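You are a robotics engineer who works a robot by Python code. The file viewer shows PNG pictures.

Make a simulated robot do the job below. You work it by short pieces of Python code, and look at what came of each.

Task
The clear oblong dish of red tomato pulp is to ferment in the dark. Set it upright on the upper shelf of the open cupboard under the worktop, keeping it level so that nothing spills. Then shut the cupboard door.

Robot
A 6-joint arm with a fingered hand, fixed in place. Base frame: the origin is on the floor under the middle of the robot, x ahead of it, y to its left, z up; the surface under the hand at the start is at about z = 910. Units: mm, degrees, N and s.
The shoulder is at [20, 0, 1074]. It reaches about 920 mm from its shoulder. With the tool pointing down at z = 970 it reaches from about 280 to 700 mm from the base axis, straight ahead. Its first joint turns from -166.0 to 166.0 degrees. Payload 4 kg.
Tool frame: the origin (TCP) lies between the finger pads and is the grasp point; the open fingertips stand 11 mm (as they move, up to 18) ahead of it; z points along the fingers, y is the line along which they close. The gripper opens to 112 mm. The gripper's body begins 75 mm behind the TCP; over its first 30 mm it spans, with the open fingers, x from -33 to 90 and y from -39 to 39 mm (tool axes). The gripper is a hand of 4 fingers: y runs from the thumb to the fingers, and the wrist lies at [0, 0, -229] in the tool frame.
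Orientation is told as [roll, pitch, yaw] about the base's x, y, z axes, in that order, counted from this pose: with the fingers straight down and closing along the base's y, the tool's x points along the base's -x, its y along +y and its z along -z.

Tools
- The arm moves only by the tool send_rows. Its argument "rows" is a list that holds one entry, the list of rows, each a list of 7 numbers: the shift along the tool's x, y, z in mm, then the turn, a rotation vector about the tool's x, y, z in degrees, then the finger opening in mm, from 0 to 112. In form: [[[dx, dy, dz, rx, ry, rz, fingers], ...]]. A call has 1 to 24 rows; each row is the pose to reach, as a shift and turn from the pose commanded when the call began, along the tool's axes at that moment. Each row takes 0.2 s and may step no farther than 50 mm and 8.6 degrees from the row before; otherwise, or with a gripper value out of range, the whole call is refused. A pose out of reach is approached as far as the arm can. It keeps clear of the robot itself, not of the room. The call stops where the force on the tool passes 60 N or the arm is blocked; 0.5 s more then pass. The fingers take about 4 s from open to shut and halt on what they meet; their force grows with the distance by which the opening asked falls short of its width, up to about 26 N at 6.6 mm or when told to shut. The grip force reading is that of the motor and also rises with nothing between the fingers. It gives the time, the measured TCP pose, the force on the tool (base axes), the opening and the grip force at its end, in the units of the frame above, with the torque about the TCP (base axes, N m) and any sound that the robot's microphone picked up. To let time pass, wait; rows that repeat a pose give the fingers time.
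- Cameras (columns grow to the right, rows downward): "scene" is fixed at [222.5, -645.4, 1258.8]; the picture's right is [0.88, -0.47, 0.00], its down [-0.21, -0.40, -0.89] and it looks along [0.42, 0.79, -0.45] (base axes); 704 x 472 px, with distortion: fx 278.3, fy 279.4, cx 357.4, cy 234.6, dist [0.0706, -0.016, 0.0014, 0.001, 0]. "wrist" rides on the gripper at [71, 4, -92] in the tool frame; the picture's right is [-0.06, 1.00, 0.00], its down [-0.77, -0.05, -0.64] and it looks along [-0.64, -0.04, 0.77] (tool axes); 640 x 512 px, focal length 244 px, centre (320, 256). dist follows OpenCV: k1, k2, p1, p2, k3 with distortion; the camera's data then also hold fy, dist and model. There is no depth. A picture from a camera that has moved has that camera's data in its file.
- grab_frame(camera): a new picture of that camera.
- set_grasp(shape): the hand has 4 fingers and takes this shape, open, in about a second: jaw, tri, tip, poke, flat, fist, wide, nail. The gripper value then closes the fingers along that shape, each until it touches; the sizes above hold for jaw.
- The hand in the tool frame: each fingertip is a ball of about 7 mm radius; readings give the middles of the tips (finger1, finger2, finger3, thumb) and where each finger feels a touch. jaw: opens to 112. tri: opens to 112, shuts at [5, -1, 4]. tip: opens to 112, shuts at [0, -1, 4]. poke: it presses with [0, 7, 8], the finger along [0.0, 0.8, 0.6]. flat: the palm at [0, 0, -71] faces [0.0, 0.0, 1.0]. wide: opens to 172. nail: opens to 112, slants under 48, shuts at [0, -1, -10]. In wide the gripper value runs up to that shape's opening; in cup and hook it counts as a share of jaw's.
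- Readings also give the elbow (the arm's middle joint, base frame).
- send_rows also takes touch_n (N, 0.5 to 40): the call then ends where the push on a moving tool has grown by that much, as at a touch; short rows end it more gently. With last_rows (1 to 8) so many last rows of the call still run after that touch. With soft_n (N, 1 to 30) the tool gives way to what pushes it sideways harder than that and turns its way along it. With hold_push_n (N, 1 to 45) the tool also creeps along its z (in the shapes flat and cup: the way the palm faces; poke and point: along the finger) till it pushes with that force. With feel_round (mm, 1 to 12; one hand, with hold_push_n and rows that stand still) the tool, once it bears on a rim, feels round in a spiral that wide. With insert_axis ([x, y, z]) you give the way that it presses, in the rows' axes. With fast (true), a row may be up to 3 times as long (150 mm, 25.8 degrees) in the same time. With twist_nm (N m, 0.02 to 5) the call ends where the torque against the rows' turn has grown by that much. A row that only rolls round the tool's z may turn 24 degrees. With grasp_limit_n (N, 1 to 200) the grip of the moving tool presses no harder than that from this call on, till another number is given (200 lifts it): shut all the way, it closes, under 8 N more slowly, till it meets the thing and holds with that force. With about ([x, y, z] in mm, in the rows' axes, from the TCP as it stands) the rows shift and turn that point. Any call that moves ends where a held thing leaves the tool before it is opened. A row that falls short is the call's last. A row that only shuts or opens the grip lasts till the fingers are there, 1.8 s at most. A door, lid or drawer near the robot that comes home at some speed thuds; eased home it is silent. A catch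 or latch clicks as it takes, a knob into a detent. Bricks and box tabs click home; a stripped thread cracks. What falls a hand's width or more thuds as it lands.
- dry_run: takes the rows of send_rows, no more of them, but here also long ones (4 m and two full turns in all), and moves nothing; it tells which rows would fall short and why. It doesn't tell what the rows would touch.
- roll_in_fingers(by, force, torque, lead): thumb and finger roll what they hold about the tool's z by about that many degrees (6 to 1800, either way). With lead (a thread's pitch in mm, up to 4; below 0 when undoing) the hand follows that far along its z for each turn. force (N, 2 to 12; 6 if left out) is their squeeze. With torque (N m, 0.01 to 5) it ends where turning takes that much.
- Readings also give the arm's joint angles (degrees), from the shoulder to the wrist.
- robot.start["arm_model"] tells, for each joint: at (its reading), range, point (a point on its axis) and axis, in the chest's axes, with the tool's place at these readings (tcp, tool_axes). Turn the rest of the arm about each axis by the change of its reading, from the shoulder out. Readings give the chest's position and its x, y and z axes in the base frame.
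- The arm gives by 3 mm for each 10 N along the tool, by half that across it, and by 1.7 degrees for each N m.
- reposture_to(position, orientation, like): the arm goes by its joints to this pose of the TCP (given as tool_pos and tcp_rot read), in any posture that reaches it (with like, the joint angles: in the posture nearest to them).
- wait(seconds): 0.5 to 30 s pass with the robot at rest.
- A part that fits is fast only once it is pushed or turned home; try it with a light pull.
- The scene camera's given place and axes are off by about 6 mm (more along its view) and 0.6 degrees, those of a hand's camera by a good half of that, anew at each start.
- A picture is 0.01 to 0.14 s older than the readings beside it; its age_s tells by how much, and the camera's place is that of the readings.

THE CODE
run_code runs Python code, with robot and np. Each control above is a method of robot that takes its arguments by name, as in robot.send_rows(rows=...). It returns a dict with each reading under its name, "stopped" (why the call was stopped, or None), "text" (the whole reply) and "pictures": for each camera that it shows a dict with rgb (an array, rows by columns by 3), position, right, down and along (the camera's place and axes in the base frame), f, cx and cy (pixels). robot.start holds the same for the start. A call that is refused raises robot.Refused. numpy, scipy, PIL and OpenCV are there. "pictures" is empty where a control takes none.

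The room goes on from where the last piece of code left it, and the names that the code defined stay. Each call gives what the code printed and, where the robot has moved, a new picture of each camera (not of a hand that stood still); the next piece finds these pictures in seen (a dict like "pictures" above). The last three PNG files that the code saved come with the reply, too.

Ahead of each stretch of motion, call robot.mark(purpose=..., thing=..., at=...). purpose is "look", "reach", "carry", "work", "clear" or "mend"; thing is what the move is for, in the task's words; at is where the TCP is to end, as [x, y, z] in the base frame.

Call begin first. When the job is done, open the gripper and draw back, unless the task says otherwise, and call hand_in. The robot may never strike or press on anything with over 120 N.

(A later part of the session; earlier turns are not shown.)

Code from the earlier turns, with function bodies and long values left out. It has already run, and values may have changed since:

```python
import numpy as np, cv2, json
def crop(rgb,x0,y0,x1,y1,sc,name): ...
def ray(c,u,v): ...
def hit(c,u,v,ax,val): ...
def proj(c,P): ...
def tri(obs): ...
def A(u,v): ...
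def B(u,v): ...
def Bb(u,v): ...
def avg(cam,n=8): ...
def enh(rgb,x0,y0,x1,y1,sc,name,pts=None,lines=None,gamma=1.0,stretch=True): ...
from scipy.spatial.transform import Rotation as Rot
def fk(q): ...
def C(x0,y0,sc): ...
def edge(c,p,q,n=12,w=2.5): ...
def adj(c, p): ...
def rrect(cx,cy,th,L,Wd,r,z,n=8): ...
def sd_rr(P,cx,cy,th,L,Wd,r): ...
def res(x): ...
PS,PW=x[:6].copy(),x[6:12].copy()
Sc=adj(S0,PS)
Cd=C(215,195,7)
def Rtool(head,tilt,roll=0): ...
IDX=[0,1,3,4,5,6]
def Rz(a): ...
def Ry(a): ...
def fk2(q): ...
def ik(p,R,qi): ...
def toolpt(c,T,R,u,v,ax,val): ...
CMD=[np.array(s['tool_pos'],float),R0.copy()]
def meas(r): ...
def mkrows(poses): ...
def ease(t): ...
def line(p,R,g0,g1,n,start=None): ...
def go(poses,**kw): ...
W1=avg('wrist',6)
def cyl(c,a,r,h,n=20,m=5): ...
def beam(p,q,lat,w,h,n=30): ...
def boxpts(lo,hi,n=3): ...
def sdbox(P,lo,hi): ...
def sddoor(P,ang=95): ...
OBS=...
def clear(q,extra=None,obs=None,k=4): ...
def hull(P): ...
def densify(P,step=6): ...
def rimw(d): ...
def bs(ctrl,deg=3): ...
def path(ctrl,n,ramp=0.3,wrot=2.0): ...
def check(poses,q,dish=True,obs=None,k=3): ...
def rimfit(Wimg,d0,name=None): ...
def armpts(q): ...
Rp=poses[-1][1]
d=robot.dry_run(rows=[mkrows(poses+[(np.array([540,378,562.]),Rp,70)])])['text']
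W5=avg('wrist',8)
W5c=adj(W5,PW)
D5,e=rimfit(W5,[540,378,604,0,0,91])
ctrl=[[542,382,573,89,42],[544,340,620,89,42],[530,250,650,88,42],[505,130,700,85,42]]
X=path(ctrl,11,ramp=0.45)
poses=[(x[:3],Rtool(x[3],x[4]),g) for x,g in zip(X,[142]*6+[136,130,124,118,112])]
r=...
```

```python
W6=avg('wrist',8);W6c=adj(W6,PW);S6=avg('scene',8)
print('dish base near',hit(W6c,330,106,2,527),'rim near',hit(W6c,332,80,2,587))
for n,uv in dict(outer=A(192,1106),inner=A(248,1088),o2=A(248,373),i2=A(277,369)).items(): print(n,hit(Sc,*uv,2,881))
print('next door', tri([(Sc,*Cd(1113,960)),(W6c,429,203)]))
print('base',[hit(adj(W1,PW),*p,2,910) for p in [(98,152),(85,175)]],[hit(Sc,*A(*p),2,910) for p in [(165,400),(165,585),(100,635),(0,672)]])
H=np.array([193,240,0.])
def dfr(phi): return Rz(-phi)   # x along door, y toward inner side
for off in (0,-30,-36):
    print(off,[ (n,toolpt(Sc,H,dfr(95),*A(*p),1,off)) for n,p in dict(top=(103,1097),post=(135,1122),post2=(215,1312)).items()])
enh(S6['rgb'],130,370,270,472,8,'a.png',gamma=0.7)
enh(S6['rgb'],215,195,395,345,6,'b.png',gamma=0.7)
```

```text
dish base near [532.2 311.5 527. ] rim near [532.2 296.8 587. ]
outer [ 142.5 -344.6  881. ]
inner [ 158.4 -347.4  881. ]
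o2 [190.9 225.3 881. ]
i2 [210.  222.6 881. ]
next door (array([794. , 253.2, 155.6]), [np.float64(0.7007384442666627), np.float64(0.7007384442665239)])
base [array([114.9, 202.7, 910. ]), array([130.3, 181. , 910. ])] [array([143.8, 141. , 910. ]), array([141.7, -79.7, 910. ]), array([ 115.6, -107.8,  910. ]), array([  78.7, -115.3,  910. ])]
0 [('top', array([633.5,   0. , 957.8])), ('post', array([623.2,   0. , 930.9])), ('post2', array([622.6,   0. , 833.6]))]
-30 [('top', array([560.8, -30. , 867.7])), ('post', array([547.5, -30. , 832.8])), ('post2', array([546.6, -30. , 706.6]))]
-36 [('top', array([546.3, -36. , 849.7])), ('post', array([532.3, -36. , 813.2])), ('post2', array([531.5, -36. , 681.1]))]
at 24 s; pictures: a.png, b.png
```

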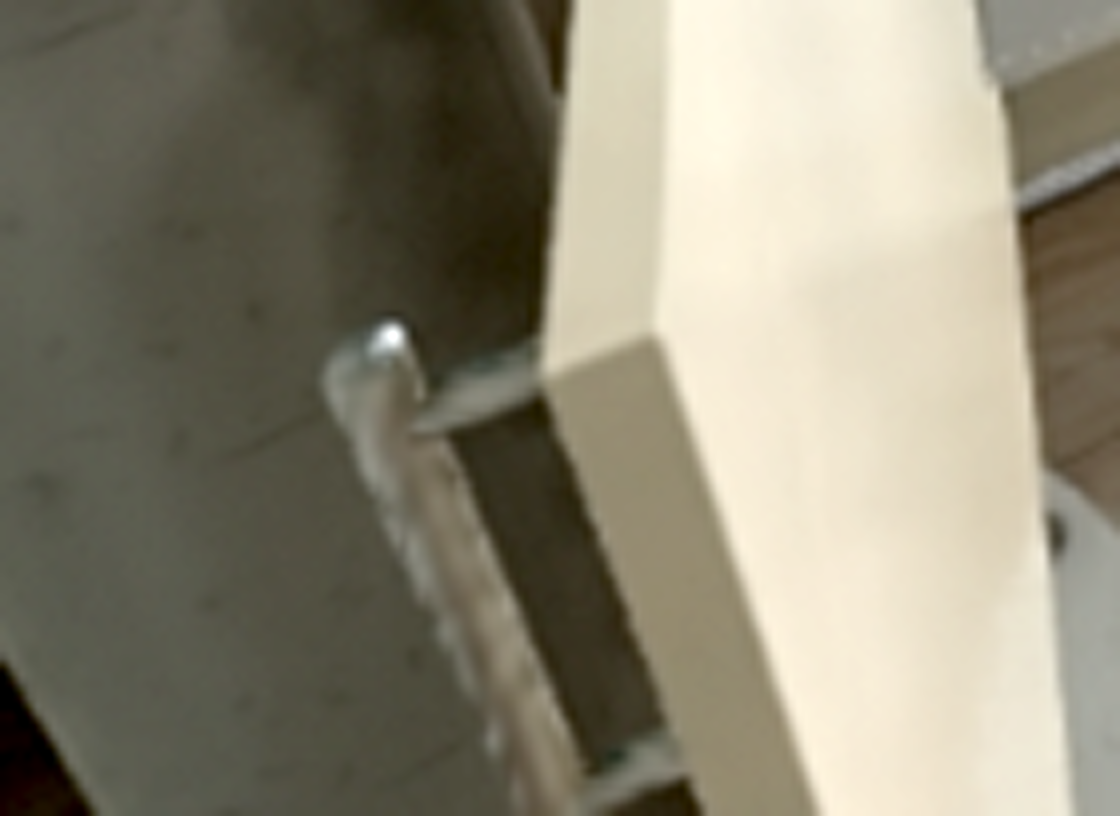

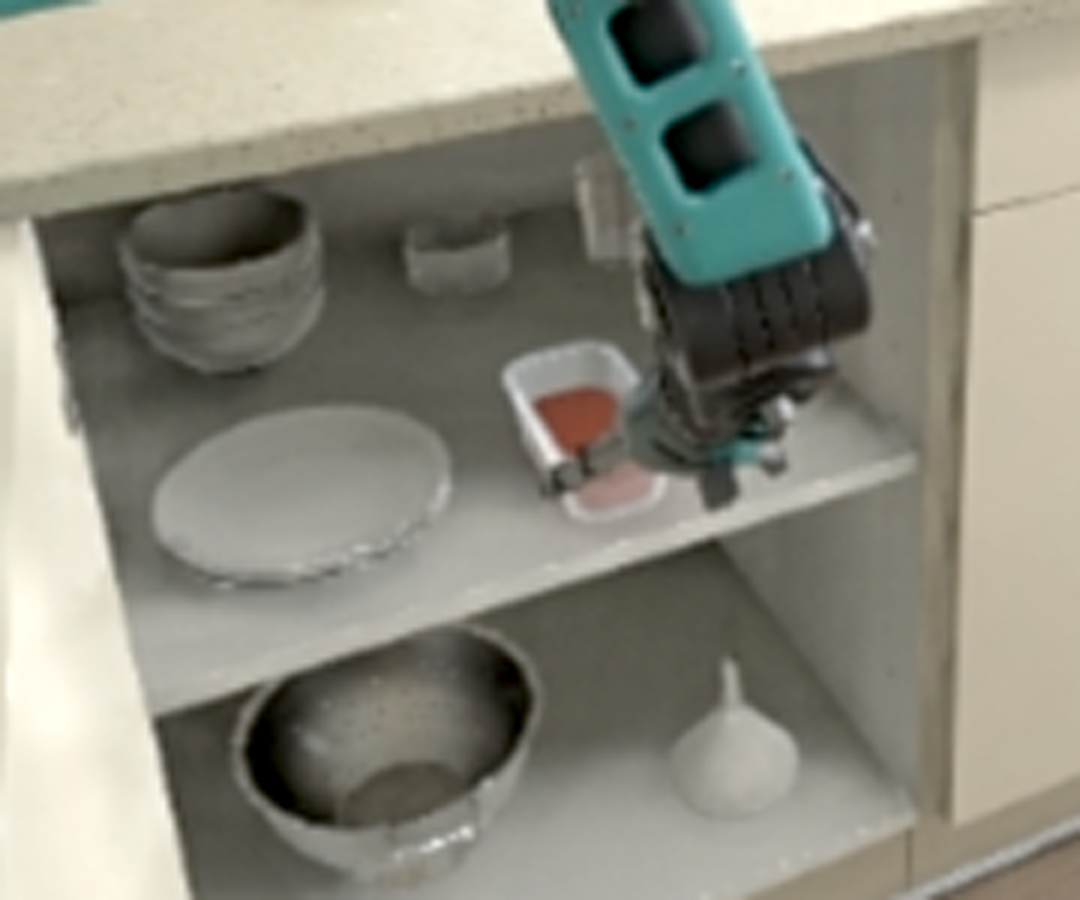

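```python
TIP=np.array([19,14,5.])
def doorpose(phi,gap=0,dz=0,rr=455):
    a=np.clip((95-phi)/85,0,1); a=ease(a)*.5+a*.5
    R=dfr(phi)@Ry(28*(1-a))@Rtool(90,20+32*a)
    tip=H+dfr(phi)@[rr,-7-gap,845+dz]
    return tip-R@TIP,R,14
FING=np.concatenate([boxpts([-27,-42,-75],[27,42,-30]),boxpts([-26,-30,-30],[26,30,-12])])
def obs_at(phi):
    o=dict(OBS); o['door']=lambda P:sdbox((P-H)@dfr(phi),[0,0,160],[597,18,882]); o['handle']=lambda P:sdbox((P-H)@dfr(phi),[532,-42,660],[562,0,868])
    o['base']=lambda P:sdbox(P,[-200,-125,0],[148,200,912]); return o
def chk2(poses,phis,q):
    pp=None
    for (p,R,g),phi in zip(poses,phis):
        q,e=ik(p,R,q); 
        st=(0,0) if pp is None else (round(np.linalg.norm(p-pp[0])),round(np.degrees(Rot.from_matrix(R@pp[1].T).magnitude()),1))
        print(round(phi),p.round(),*st,q.round()[IDX],round(e,1),clear(q,p+FING@R.T,obs_at(phi),3)); pp=(p,R)
    return q
pe,Re,_=doorpose(95,gap=20)
rv=Rot.from_matrix(Re@CMD[1].T).as_rotvec(degrees=True); ang=np.linalg.norm(rv);print(pe,ang)
ctrl=[[*CMD[0],0],[470,-20,800,.12*ang],[350,-200,950,.5*ang],[170,-250,965,.88*ang],[pe[0]-8,pe[1]-25,935,ang],[*pe,ang]]
X=path(ctrl,24,ramp=0.25,wrot=3)
posesT=[(x[:3],Rot.from_rotvec(rv/ang*x[3],degrees=True).as_matrix()@CMD[1],max(14,112-6*(i+1))) for i,x in enumerate(X)]
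q=chk2(posesT,[95]*24,np.array(r['joint angles']))
phis=[95,85,75,60,45,30,20,10,5,0,-1]
chk2([doorpose(p) for p in phis],phis,q)
print(robot.dry_run(rows=[mkrows(posesT)])['text'])
print(robot.dry_run(rows=[mkrows(posesT[1::2]+[doorpose(p) for p in phis])])['text'])
```

```text
[ 108.1 -196.1  850. ] 90.15693633379831
95 [504. 128. 702.] 0 0 [  9.  75.  96. -43.  10.   3.] 0.0 [(97, 'hand', 'top'), (111, 'upper', 'base'), (121, 'hand', 'rail')]
95 [503. 121. 706.] 8 0.5 [ 10.  74.  97. -43.  10.   3.] 0.0 [(100, 'hand', 'top'), (111, 'upper', 'base'), (127, 'hand', 'rail')]
95 [499. 107. 716.] 17 1.1 [ 12.  72.  98. -43.  11.   3.] 0.0 [(108, 'hand', 'top'), (111, 'upper', 'base'), (139, 'hand', 'rail')]
95 [493.  84. 731.] 28 1.9 [ 15.  70. 101. -43.  12.   2.] 0.0 [(112, 'upper', 'base'), (125, 'hand', 'top'), (161, 'hand', 'rail')]
95 [484.  55. 751.] 37 2.7 [ 19.  67. 105. -43.  14.   1.] 0.0 [(113, 'upper', 'base'), (152, 'hand', 'top'), (175, 'upper', 'door')]
95 [472.  22. 775.] 42 3.5 [ 24.  63. 108. -43.  16.   1.] 0.0 [(114, 'upper', 'base'), (178, 'upper', 'door'), (185, 'hand', 'top')]
95 [458. -10. 798.] 42 3.9 [ 28.  60. 111. -43.  19.   2.] 0.0 [(115, 'upper', 'base'), (181, 'upper', 'door'), (206, 'j5', 'door')]
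95 [443. -42. 821.] 42 4.3 [ 33.  56. 114. -43.  21.   3.] 0.0 [(117, 'upper', 'base'), (182, 'upper', 'door'), (198, 'hand', 'door')]
95 [426. -72. 844.] 42 4.7 [ 38.  53. 116. -43.  24.   5.] 0.0 [(118, 'upper', 'base'), (181, 'upper', 'door'), (182, 'hand', 'door')]
95 [ 407. -100.  866.] 41 5.2 [ 43.  49. 118. -43.  27.   7.] 0.0 [(120, 'upper', 'base'), (167, 'dish', 'door'), (167, 'hand', 'door')]
95 [ 385. -128.  888.] 41 5.6 [ 48.  46. 120. -43.  30.  10.] 0.0 [(122, 'upper', 'base'), (150, 'hand', 'door'), (152, 'dish', 'door')]
95 [ 361. -153.  907.] 40 6.0 [ 53.  42. 121. -43.  33.  13.] 0.0 [(124, 'upper', 'base'), (133, 'hand', 'door'), (136, 'dish', 'door')]
95 [ 334. -176.  925.] 40 6.3 [ 59.  39. 123. -42.  36.  15.] 0.0 [(120, 'hand', 'door'), (122, 'dish', 'door'), (126, 'upper', 'base')]
95 [ 305. -197.  939.] 39 6.7 [ 64.  36. 124. -41.  38.  18.] 0.0 [(110, 'dish', 'door'), (114, 'hand', 'door'), (128, 'upper', 'base')]
95 [ 272. -214.  950.] 39 6.9 [ 70.  33. 126. -40.  40.  20.] 0.0 [(96, 'dish', 'door'), (106, 'hand', 'door'), (123, 'dish', 'base')]
95 [ 236. -227.  956.] 38 7.1 [ 76.  31. 128. -38.  42.  21.] 0.0 [(78, 'dish', 'door'), (105, 'hand', 'door'), (106, 'dish', 'handle')]
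95 [ 198. -234.  956.] 38 7.0 [ 82.  29. 131. -35.  42.  20.] 0.0 [(61, 'dish', 'door'), (83, 'dish', 'handle'), (103, 'hand', 'door')]
95 [ 159. -234.  951.] 39 6.8 [ 88.  28. 134. -32.  42.  19.] 0.0 [(58, 'dish', 'door'), (74, 'dish', 'handle'), (100, 'dish', 'base')]
95 [ 126. -226.  934.] 39 5.8 [ 93.  28. 138. -27.  39.  16.] 0.0 [(56, 'dish', 'door'), (63, 'dish', 'handle'), (83, 'dish', 'base')]
95 [ 110. -214.  904.] 36 2.9 [ 95.  32. 142. -24.  32.  12.] 0.0 [(34, 'dish', 'door'), (48, 'dish', 'handle'), (62, 'dish', 'base')]
95 [ 107. -205.  877.] 28 0.9 [ 96.  37. 144. -22.  26.   9.] 0.0 [(26, 'dish', 'door'), (35, 'dish', 'handle'), (48, 'dish', 'base')]
95 [ 107. -199.  861.] 18 0.2 [ 95.  40. 145. -21.  22.   8.] 0.0 [(27, 'dish', 'door'), (33, 'dish', 'handle'), (43, 'dish', 'base')]
95 [ 108. -197.  853.] 8 0.0 [ 95.  41. 145. -21.  20.   7.] 0.0 [(26, 'dish', 'door'), (30, 'dish', 'handle'), (41, 'dish', 'base')]
95 [ 108. -196.  850.] 3 0.0 [ 95.  42. 145. -21.  20.   7.] 0.0 [(26, 'dish', 'door'), (29, 'dish', 'handle'), (40, 'dish', 'base')]
95 [ 128. -198.  850.] 0 0 [ 92.  42. 145. -23.  19.  11.] 0.0 [(6, 'dish', 'door'), (29, 'dish', 'handle'), (30, 'hand', 'door')]
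85 [ 205. -202.  849.] 77 9.4 [ 77.  43. 139. -27.  18.  17.] 0.0 [(7, 'dish', 'door'), (31, 'dish', 'handle'), (34, 'hand', 'door')]
75 [ 282. -192.  847.] 77 9.6 [ 64.  44. 133. -31.  17.  21.] 0.0 [(8, 'dish', 'door'), (34, 'dish', 'handle'), (39, 'hand', 'door')]
60 [ 391. -154.  843.] 116 15.3 [ 49.  48. 124. -36.  15.  24.] 0.0 [(10, 'dish', 'door'), (40, 'dish', 'handle'), (47, 'hand', 'door')]
45 [486. -88. 840.] 116 16.2 [ 36.  53. 112. -42.  13.  23.] 0.0 [(12, 'dish', 'door'), (44, 'dish', 'handle'), (55, 'hand', 'door')]
30 [562.  -1. 836.] 116 16.5 [ 24.  60.  98. -48.  14.  24.] 0.0 [(14, 'dish', 'door'), (47, 'dish', 'handle'), (61, 'hand', 'door')]
20 [599.  68. 834.] 78 10.8 [ 17.  65.  86. -53.  17.  26.] 0.0 [(15, 'dish', 'door'), (48, 'dish', 'handle'), (64, 'hand', 'door')]
10 [623. 141. 833.] 77 10.5 [ 10.  71.  72. -58.  22.  31.] 0.0 [(16, 'dish', 'door'), (49, 'dish', 'handle'), (66, 'hand', 'door')]
5 [630. 179. 833.] 39 5.0 [  7.  75.  62. -61.  26.  36.] 0.0 [(16, 'dish', 'door'), (38, 'dish', 'top'), (49, 'dish', 'handle')]
0 [634. 217. 833.] 39 5.0 [  3.  80.  49. -66.  30.  43.] 0.0 [(14, 'dish', 'top'), (16, 'dish', 'door'), (33, 'dish', 'rail')]
-1 [634. 225. 833.] 8 1.0 [  2.  81.  46. -67.  31.  45.] 0.0 [(11, 'dish', 'top'), (16, 'dish', 'door'), (25, 'dish', 'rail')]
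every row is in reach
fingertips at the last pose, as now bent (base frame): [[123.0, -256.0, 824.0], [105.0, -252.0, 817.0], [88.0, -245.0, 812.0], [115.0, -138.0, 879.0]]
every row is in reach
fingertips at the last pose, as now bent (base frame): [[699.0, 240.0, 846.0], [700.0, 228.0, 831.0], [698.0, 217.0, 816.0], [570.0, 225.0, 832.0]]
at 24 s; pictures: scene, wrist
```

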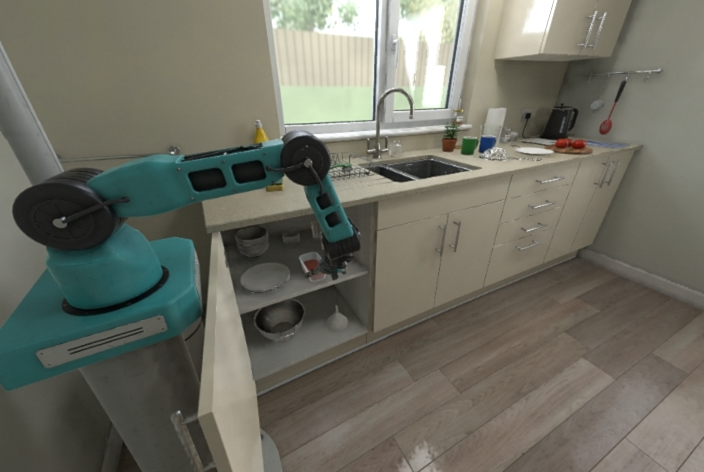

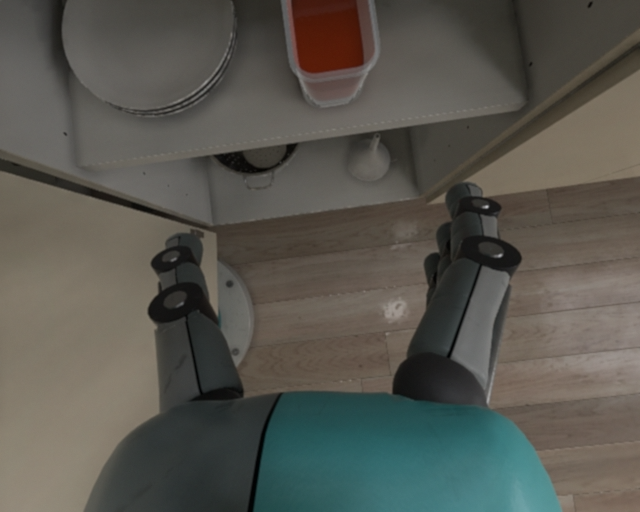

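```python
def doorpose(phi,gap=0,dz=0,rr=460):
    a=np.clip((95-phi)/85,0,1); a=ease(a)*.5+a*.5
    R=dfr(phi)@Ry(33*(1-a))@Rtool(90,22+32*a)
    tip=H+dfr(phi)@[rr,-7-gap,838+dz]
    return tip-R@TIP,R,14
pe,Re,_=doorpose(95,gap=16)
rv=Rot.from_matrix(Re@CMD[1].T).as_rotvec(degrees=True); ang=np.linalg.norm(rv)
ctrl=[[*CMD[0],0],[470,-20,800,.12*ang],[350,-200,945,.5*ang],[170,-250,955,.88*ang],[pe[0]-10,pe[1]-22,930,ang],[*pe,ang]]
X=path(ctrl,24,ramp=0.25,wrot=3)
posesT=[(x[:3],Rot.from_rotvec(rv/ang*x[3],degrees=True).as_matrix()@CMD[1],max(14,112-7*(i+1))) for i,x in enumerate(X)]
q=chk2(posesT[14:],[95]*10,np.array([70,33,0,126,-40,40,20.]))
chk2([doorpose(p) for p in (95,60,0,-1.5)],(95,60,0,-1.5),q)
d=robot.dry_run(rows=[mkrows(posesT)])['text'];print(d)
robot.mark(purpose='reach',thing='cupboard door',at=[float(v) for v in pe])
if d.startswith('every row'): r=go(posesT)
```

```text
95 [ 273. -214.  943.] 0 0 [ 71.  37. 124. -43.  42.  21.] 0.0 [(92, 'dish', 'door'), (95, 'hand', 'door'), (116, 'hand', 'handle')]
95 [ 237. -227.  948.] 38 7.1 [ 77.  35. 127. -41.  43.  22.] 0.0 [(71, 'dish', 'door'), (92, 'hand', 'door'), (99, 'dish', 'handle')]
95 [ 200. -234.  948.] 38 7.1 [ 83.  33. 129. -38.  44.  22.] 0.0 [(50, 'dish', 'door'), (75, 'dish', 'handle'), (89, 'hand', 'door')]
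95 [ 162. -235.  944.] 38 6.9 [ 89.  32. 132. -35.  44.  20.] 0.0 [(47, 'dish', 'door'), (65, 'dish', 'handle'), (95, 'hand', 'door')]
95 [ 128. -228.  928.] 38 6.0 [ 94.  33. 135. -30.  42.  17.] 0.0 [(47, 'dish', 'door'), (55, 'dish', 'handle'), (84, 'dish', 'base')]
95 [ 112. -217.  898.] 36 3.0 [ 97.  37. 138. -26.  36.  14.] 0.0 [(26, 'dish', 'door'), (37, 'dish', 'handle'), (66, 'dish', 'base')]
95 [ 110. -209.  871.] 28 0.9 [ 97.  41. 140. -25.  30.  11.] 0.0 [(24, 'dish', 'door'), (25, 'dish', 'handle'), (50, 'hand', 'handle')]
95 [ 111. -204.  854.] 17 0.2 [ 97.  44. 141. -24.  27.  10.] 0.0 [(20, 'dish', 'handle'), (24, 'dish', 'door'), (34, 'hand', 'handle')]
95 [ 111. -202.  846.] 8 0.0 [ 96.  45. 141. -24.  26.   9.] 0.0 [(18, 'dish', 'handle'), (23, 'dish', 'door'), (27, 'hand', 'handle')]
95 [ 112. -202.  844.] 3 0.0 [ 96.  46. 141. -24.  25.   9.] 0.0 [(18, 'dish', 'handle'), (23, 'dish', 'door'), (24, 'hand', 'handle')]
95 [ 128. -203.  844.] 0 0 [ 94.  46. 141. -25.  24.  12.] 0.0 [(7, 'dish', 'door'), (18, 'dish', 'handle'), (23, 'hand', 'handle')]
60 [ 393. -158.  837.] 269 33.8 [ 50.  51. 121. -39.  17.  25.] 0.0 [(11, 'dish', 'door'), (29, 'dish', 'handle'), (38, 'hand', 'handle')]
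0 [639. 218. 826.] 449 62.5 [  4.  84.  42. -69.  30.  47.] 0.0 [(17, 'dish', 'door'), (21, 'dish', 'top'), (34, 'dish', 'rail')]
-2 [639. 229. 826.] 12 1.5 [  3.  88.  32. -73.  33.  54.] 0.0 [(16, 'dish', 'top'), (17, 'dish', 'door'), (22, 'dish', 'rail')]
every row is in reach
fingertips at the last pose, as now bent (base frame): [[126.0, -259.0, 813.0], [109.0, -254.0, 806.0], [92.0, -247.0, 801.0], [118.0, -146.0, 878.0]]
t: 29.3
tool_pos: [113.4, -201.4, 843.8]
tcp_rot: [-35.1, 18.3, 162.5]
contact_force: [-1.0, -0.5, -0.1]
torque: [-0.02, 0.03, -0.02]
opening: 13.3
gripper_force: 0.0
shape: wide
fingertips: [[19.4, 13.4, 5.6], [-0.6, 14.1, 5.0], [-19.1, 13.4, 4.2], [0.8, -15.5, 2.8]]
joint angles: [96.2, 45.7, 0.0, 140.7, -23.7, 25.2, 9.3]
elbow: [-14.8, -301.8, 1316.0]
joints allow a turn about the tool's z of: [160.0, -180.0]
chest position: [0.1, 0.0, 1074.6]
chest axes: [[1.0, 0.0, 0.0], [0.0, 1.0, 0.0], [0.0, 0.0, 1.0]]
err [1.7 0.1 0.3] [ 0.1 -0.  -0.1]
at 29 s; pictures: scene, wrist
```

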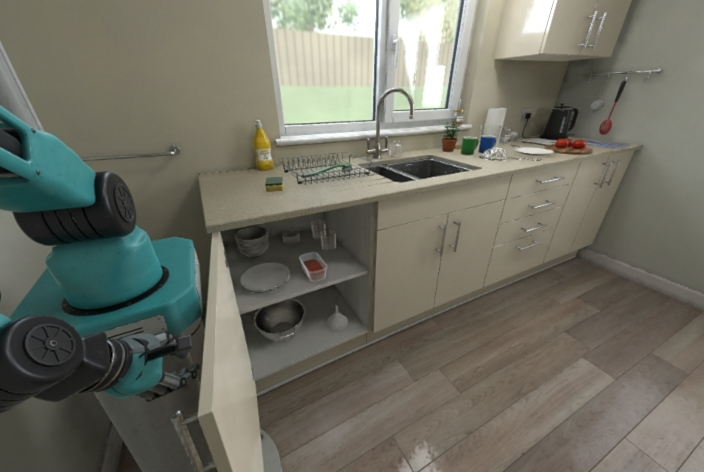

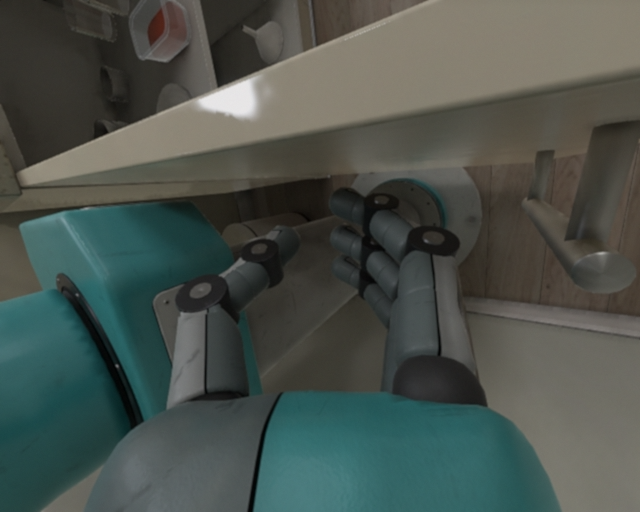

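```python
def doorpose(phi,gap=0,dz=0,rr=460):
    a=np.clip((95-phi)/85,0,1); a=ease(a)*.5+a*.5
    R=dfr(phi)@Ry(33*(1-a))@Rtool(90,22+28*a)
    tip=H+dfr(phi)@[rr,-7-gap,838+dz]
    return tip-R@TIP,R,14
robot.mark(purpose='work',thing='cupboard door',at=[float(v) for v in doorpose(0)[0]])
poses=[doorpose(95,g) for g in (12,7,2)]+[doorpose(p) for p in (94.5,93.5,92,90,87.5,84.5,81.5,78.5,75.5,73,71,69.5,68.5,68)]
r=go(poses)
```

```text
t: 33.0
tool_pos: [336.1, -182.6, 839.1]
tcp_rot: [-27.0, 27.0, -171.0]
contact_force: [-0.7, 0.1, 0.0]
torque: [0.0, 0.02, -0.01]
opening: 13.3
gripper_force: 0.0
shape: wide
fingertips: [[19.0, 13.1, 4.4], [-0.6, 14.1, 5.0], [-19.1, 13.4, 4.2], [0.8, -15.5, 2.8]]
joint angles: [58.0, 48.6, 0.0, 125.6, -35.8, 19.8, 24.7]
elbow: [189.8, -267.6, 1302.2]
joints allow a turn about the tool's z of: [140.0, -190.0]
chest position: [0.1, 0.0, 1074.6]
chest axes: [[1.0, 0.0, 0.0], [0.0, 1.0, 0.0], [0.0, 0.0, 1.0]]
err [ 0.4 -0.1  0. ] [-0.1 -0.1 -0. ]
at 33 s; pictures: scene, wrist
```

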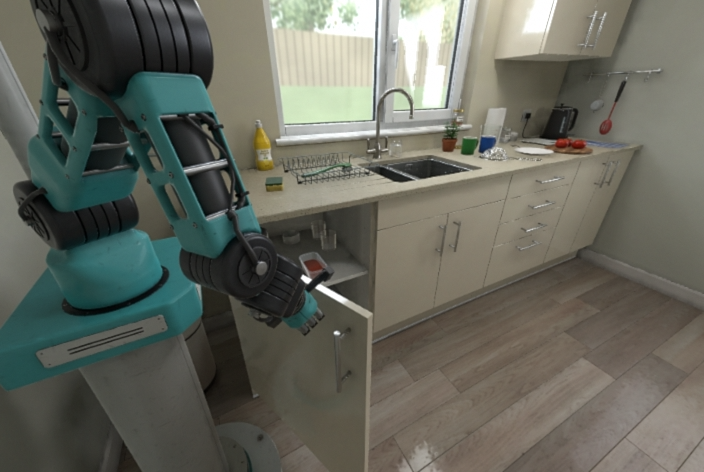

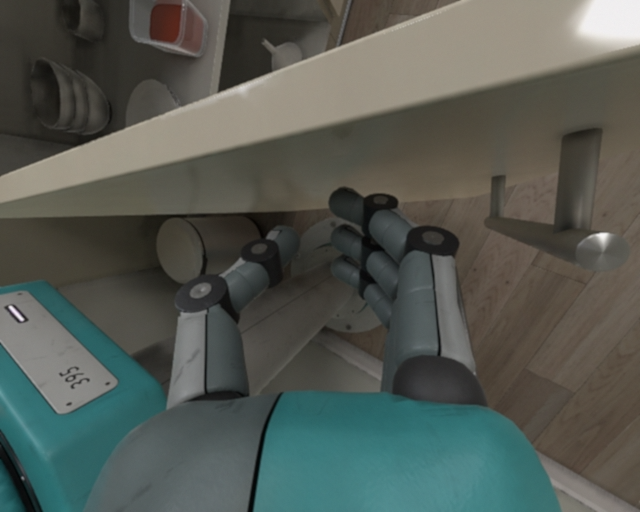

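```python
W7=adj(seen['wrist'],PW)
def dang(P): d=P-H; return np.degrees(np.arctan2(-d[1],d[0])).round(1),np.hypot(d[0],d[1]).round()
for uv in [(2,203),(320,128),(638,56)]: P=hit(W7,*uv,2,881);print(P,dang(P))
P=hit(Sc,367,318,2,881);print(P,dang(P))
enh(seen['scene']['rgb'],280,260,400,400,6,'a.png')
```

```text
[282.7  46.1 881. ] (np.float64(65.2), np.float64(214.0))
[ 380.9 -188.3  881. ] (np.float64(66.3), np.float64(468.0))
[ 402.7 -241.4  881. ] (np.float64(66.5), np.float64(525.0))
[ 422.  -300.9  881. ] (np.float64(67.1), np.float64(587.0))
at 33 s; pictures: a.png
```

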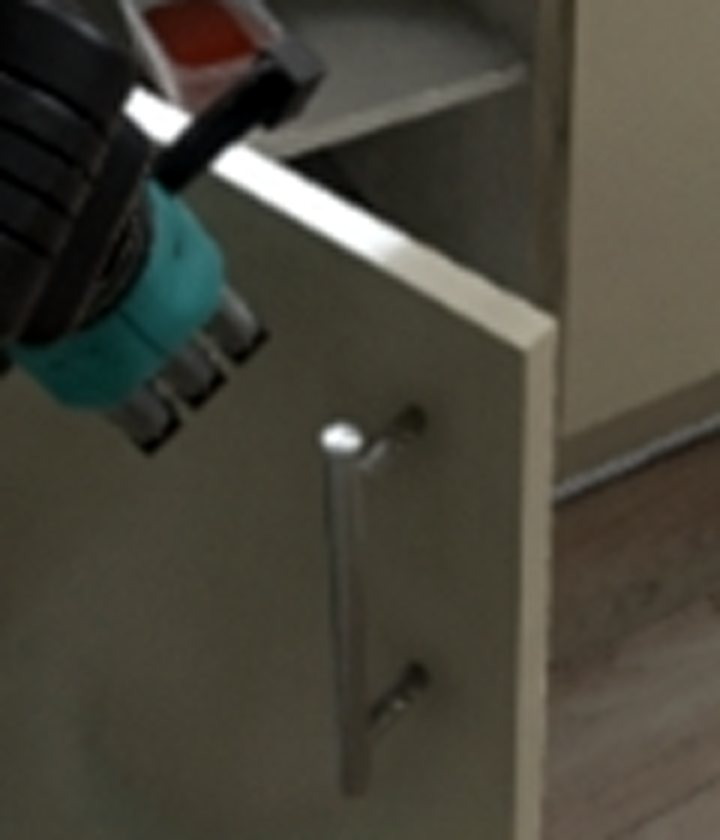

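```python
st=np.array([.7,1.1,1.8,2.6,3.2,3.6,3.7,3.7,3.7,3.7,3.7,3.7,3.6,3.4,3.2,3.0,2.7,2.4,2.1,1.8,1.5,1.2,.9,.5]);st*=62/st.sum()
phis=68-np.cumsum(st); poses=[doorpose(p) for p in phis]
d=robot.dry_run(rows=[mkrows(poses)])['text'];print(d)
chk2([doorpose(p) for p in (6,0,-1.5)],(6,0,-1.5),np.array([7,75,0,62,-61,26,36.]))
if d.startswith('every row'): r=go(poses)
```

```text
every row is in reach
fingertips at the last pose, as now bent (base frame): [[650.0, 185.0, 838.0], [649.0, 173.0, 824.0], [647.0, 160.0, 810.0], [619.0, 174.0, 825.0]]
6 [634. 170. 827.] 0 0 [  7.  75.  62. -59.  27.  35.] 0.0 [(16, 'dish', 'door'), (44, 'dish', 'handle'), (48, 'dish', 'top')]
0 [639. 217. 827.] 47 6.0 [  3.  81.  47. -65.  32.  44.] 0.0 [(16, 'dish', 'door'), (19, 'dish', 'top'), (33, 'dish', 'rail')]
-2 [639. 229. 827.] 12 1.5 [  2.  83.  40. -67.  34.  48.] 0.0 [(12, 'dish', 'top'), (16, 'dish', 'door'), (21, 'dish', 'rail')]
t: 38.2
tool_pos: [634.5, 169.8, 827.4]
tcp_rot: [-0.2, 49.8, -95.9]
contact_force: [-0.1, 0.1, -0.3]
torque: [0.03, 0.01, 0.02]
opening: 13.3
gripper_force: 0.0
shape: wide
fingertips: [[18.3, 14.3, 4.8], [-0.6, 14.1, 5.0], [-19.1, 13.4, 4.2], [0.8, -15.5, 2.8]]
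joint angles: [6.8, 75.1, 0.0, 60.9, -59.3, 27.3, 36.1]
elbow: [401.7, -44.8, 1136.6]
joints allow a turn about the tool's z of: [130.0, -200.0]
chest position: [0.0, 0.0, 1074.6]
chest axes: [[1.0, 0.0, 0.0], [0.0, 1.0, 0.0], [0.0, 0.0, 1.0]]
heard: click
err [ 0.4 -0.7  0.7] [-0.2  0.1  0.3]
at 38 s; pictures: scene, wrist
```

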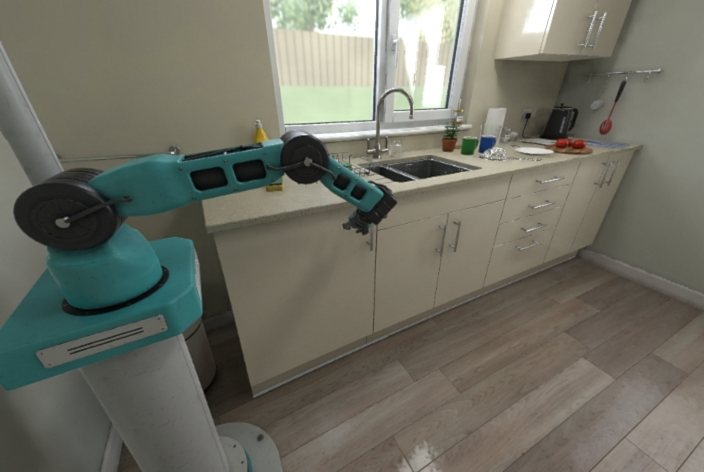

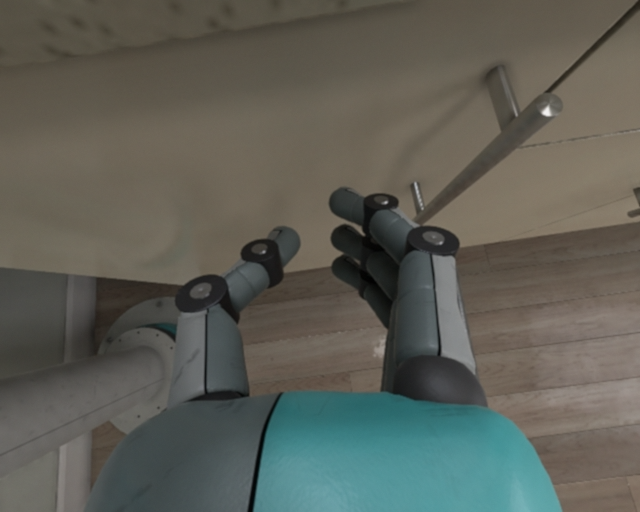

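```python
S8=avg('scene',10);W8=avg('wrist',6);W8c=adj(W8,PW)
e1=edge(S8,(256,385),(368,335),10,w=3); e2=edge(S8,(378,331),(430,309),6,w=3)
print(np.array([hit(Sc,*p,2,172)[:2] for p in e1]).T);print(np.array([hit(Sc,*p,2,172)[:2] for p in e2]).T)
e3=np.r_[edge(W8,(290,274),(325,268),3,w=3),edge(W8,(465,247),(630,223),6,w=3)]
print(np.array([hit(W8c,*p,2,172)[:2] for p in e3]).T)
enh(S8['rgb'],195,170,465,410,4,'a.png',pts=np.r_[e1,e2],gamma=.8)
enh(W8['rgb'],380,0,640,280,4,'b.png',gamma=.8)
```

```text
[[211.9 261.8 313.9 368.3 425.1 484.5 546.7 611.6 679.7 750.8]
 [235.2 235.1 235.7 235.8 235.5 235.9 236.4 236.  236.3 236.2]]
[[ 809.2  872.9  939.2 1007.9 1079.1 1153. ]
 [ 235.9  235.8  236.4  236.5  236.2  235.9]]
[[ 515.1  571.8  628.3 1072.4 1175.5 1277.8 1379.6 1480.6 1581.1]
 [ 248.5  248.5  248.8  249.1  249.9  249.6  250.1  249.8  250. ]]
at 38 s; pictures: a.png, b.png
```

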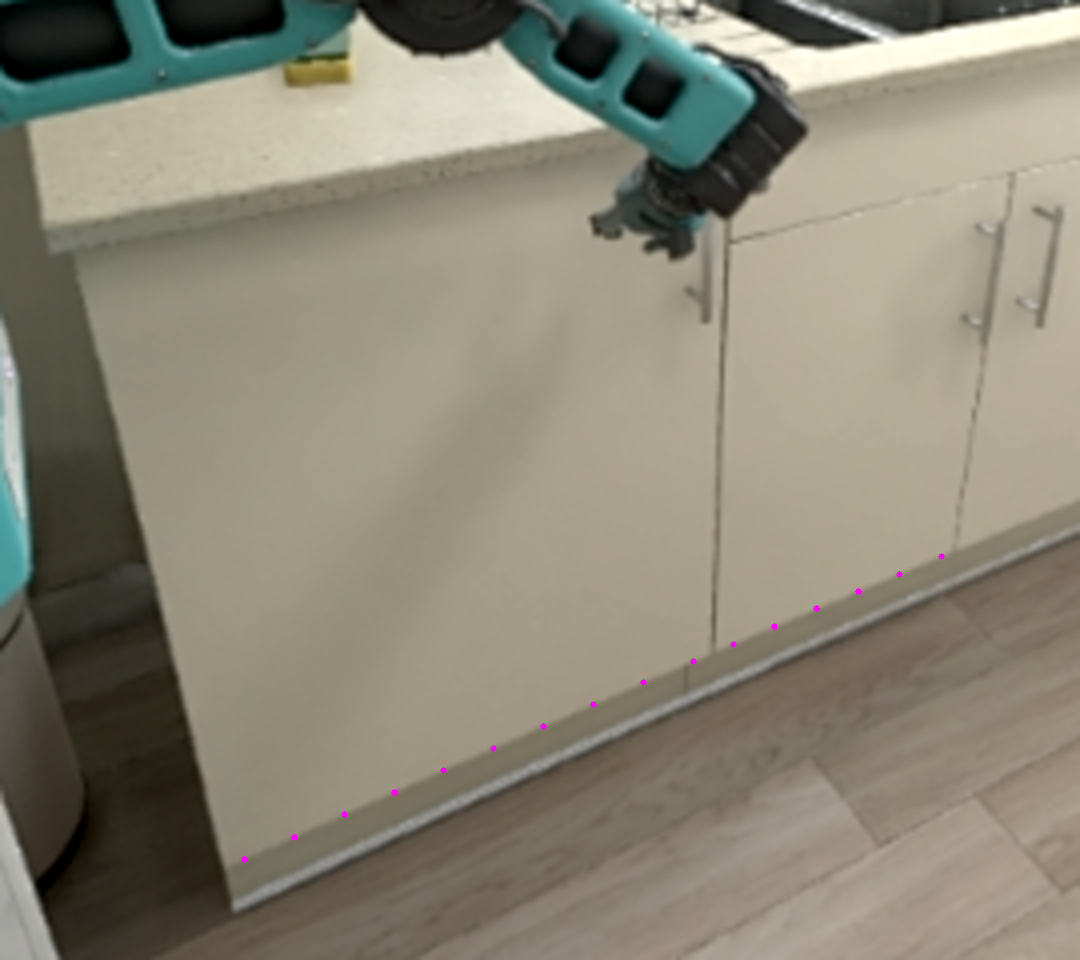

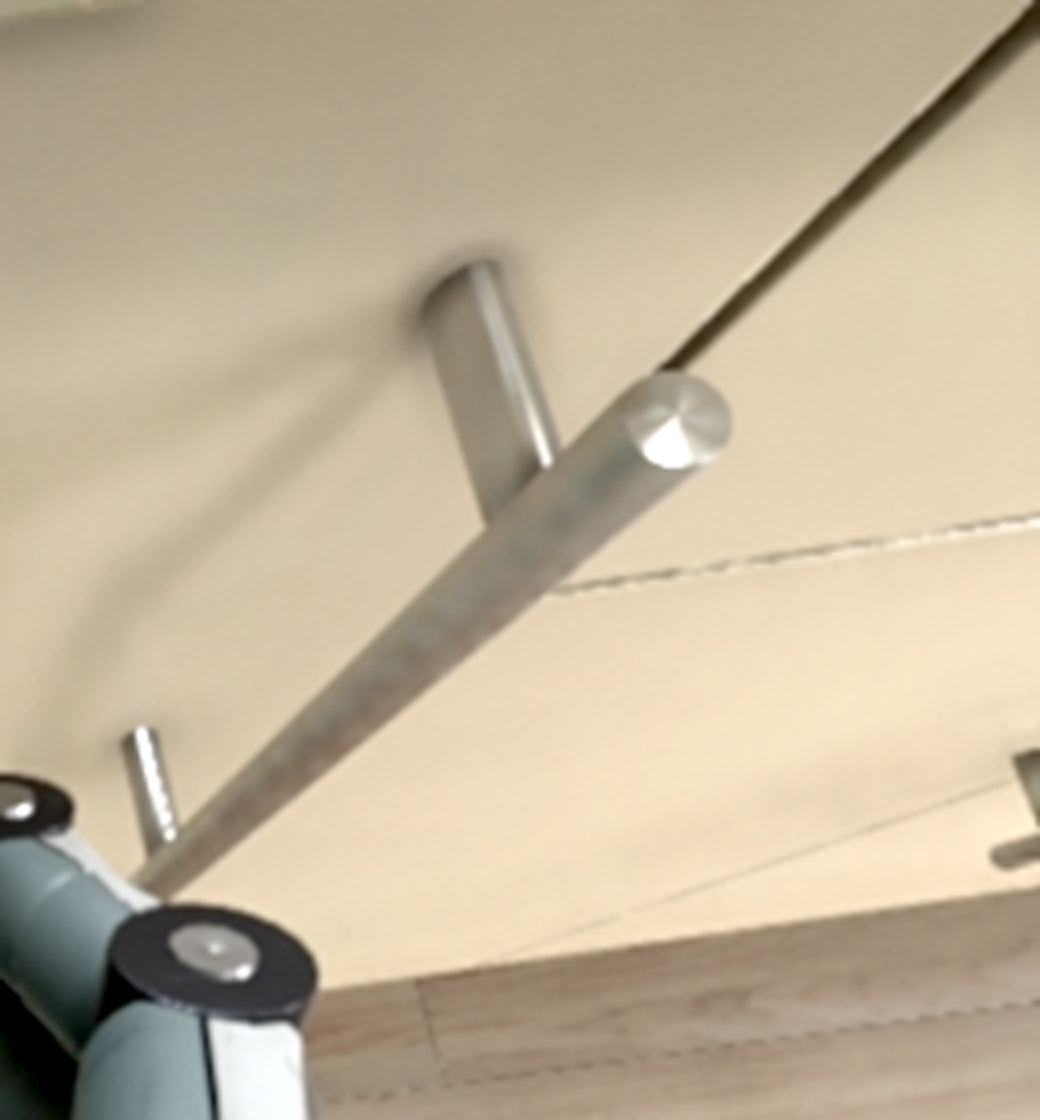

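```python
pf=np.array([540,50,940.])
robot.mark(purpose='clear',thing='cupboard door',at=[float(v) for v in pf])
poses=line(pf,CMD[1],14,112,14)
d=robot.dry_run(rows=[mkrows(poses)])['text'];print(d)
if d.startswith('every row'): r=go(poses)
S9=avg('scene',6)
print(np.array([hit(Sc,*p,2,172)[1] for p in np.r_[edge(S9,(256,385),(368,335),6,w=3),edge(S9,(378,331),(430,309),3,w=3)]]))
```

```text
every row is in reach
fingertips at the last pose, as now bent (base frame): [[557.0, 64.0, 952.0], [555.0, 52.0, 937.0], [553.0, 39.0, 923.0], [525.0, 54.0, 938.0]]
t: 41.4
tool_pos: [541.5, 50.6, 940.8]
tcp_rot: [0.0, 49.9, -96.0]
contact_force: [-1.1, -1.0, 0.2]
torque: [0.06, -0.01, 0.01]
opening: 67.3
gripper_force: 0.1
shape: wide
fingertips: [[19.1, 41.3, 5.0], [0.8, 41.5, 4.9], [-19.2, 40.4, 4.7], [-0.3, -40.9, 3.9]]
joint angles: [21.5, 52.9, 0.0, 91.7, -61.1, 32.7, 21.1]
elbow: [327.1, -123.4, 1277.7]
joints allow a turn about the tool's z of: [150.0, -190.0]
chest position: [0.1, 0.0, 1074.6]
chest axes: [[1.0, 0.0, 0.0], [0.0, 1.0, 0.0], [0.0, 0.0, 1.0]]
err [1.5 0.6 0.8] [-0.1  0.   0. ]
[235.7 235.6 235.9 235.5 235.6 236.2 235.9 235.2 235.9]
at 42 s; pictures: scene, wrist
```

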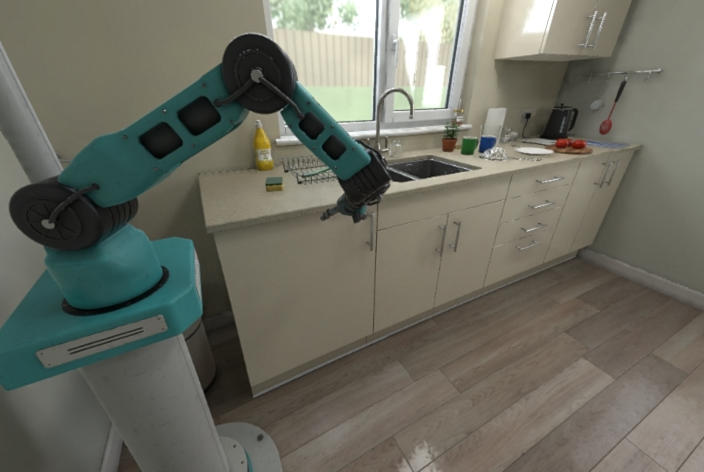

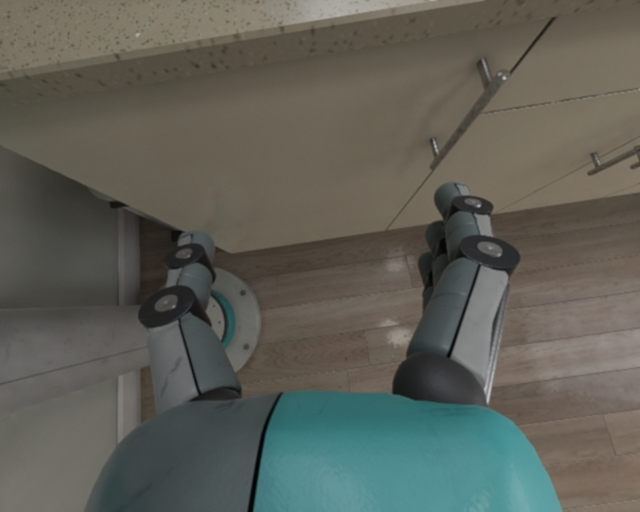

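Request:
hand_in()

```text
Handed in.
```

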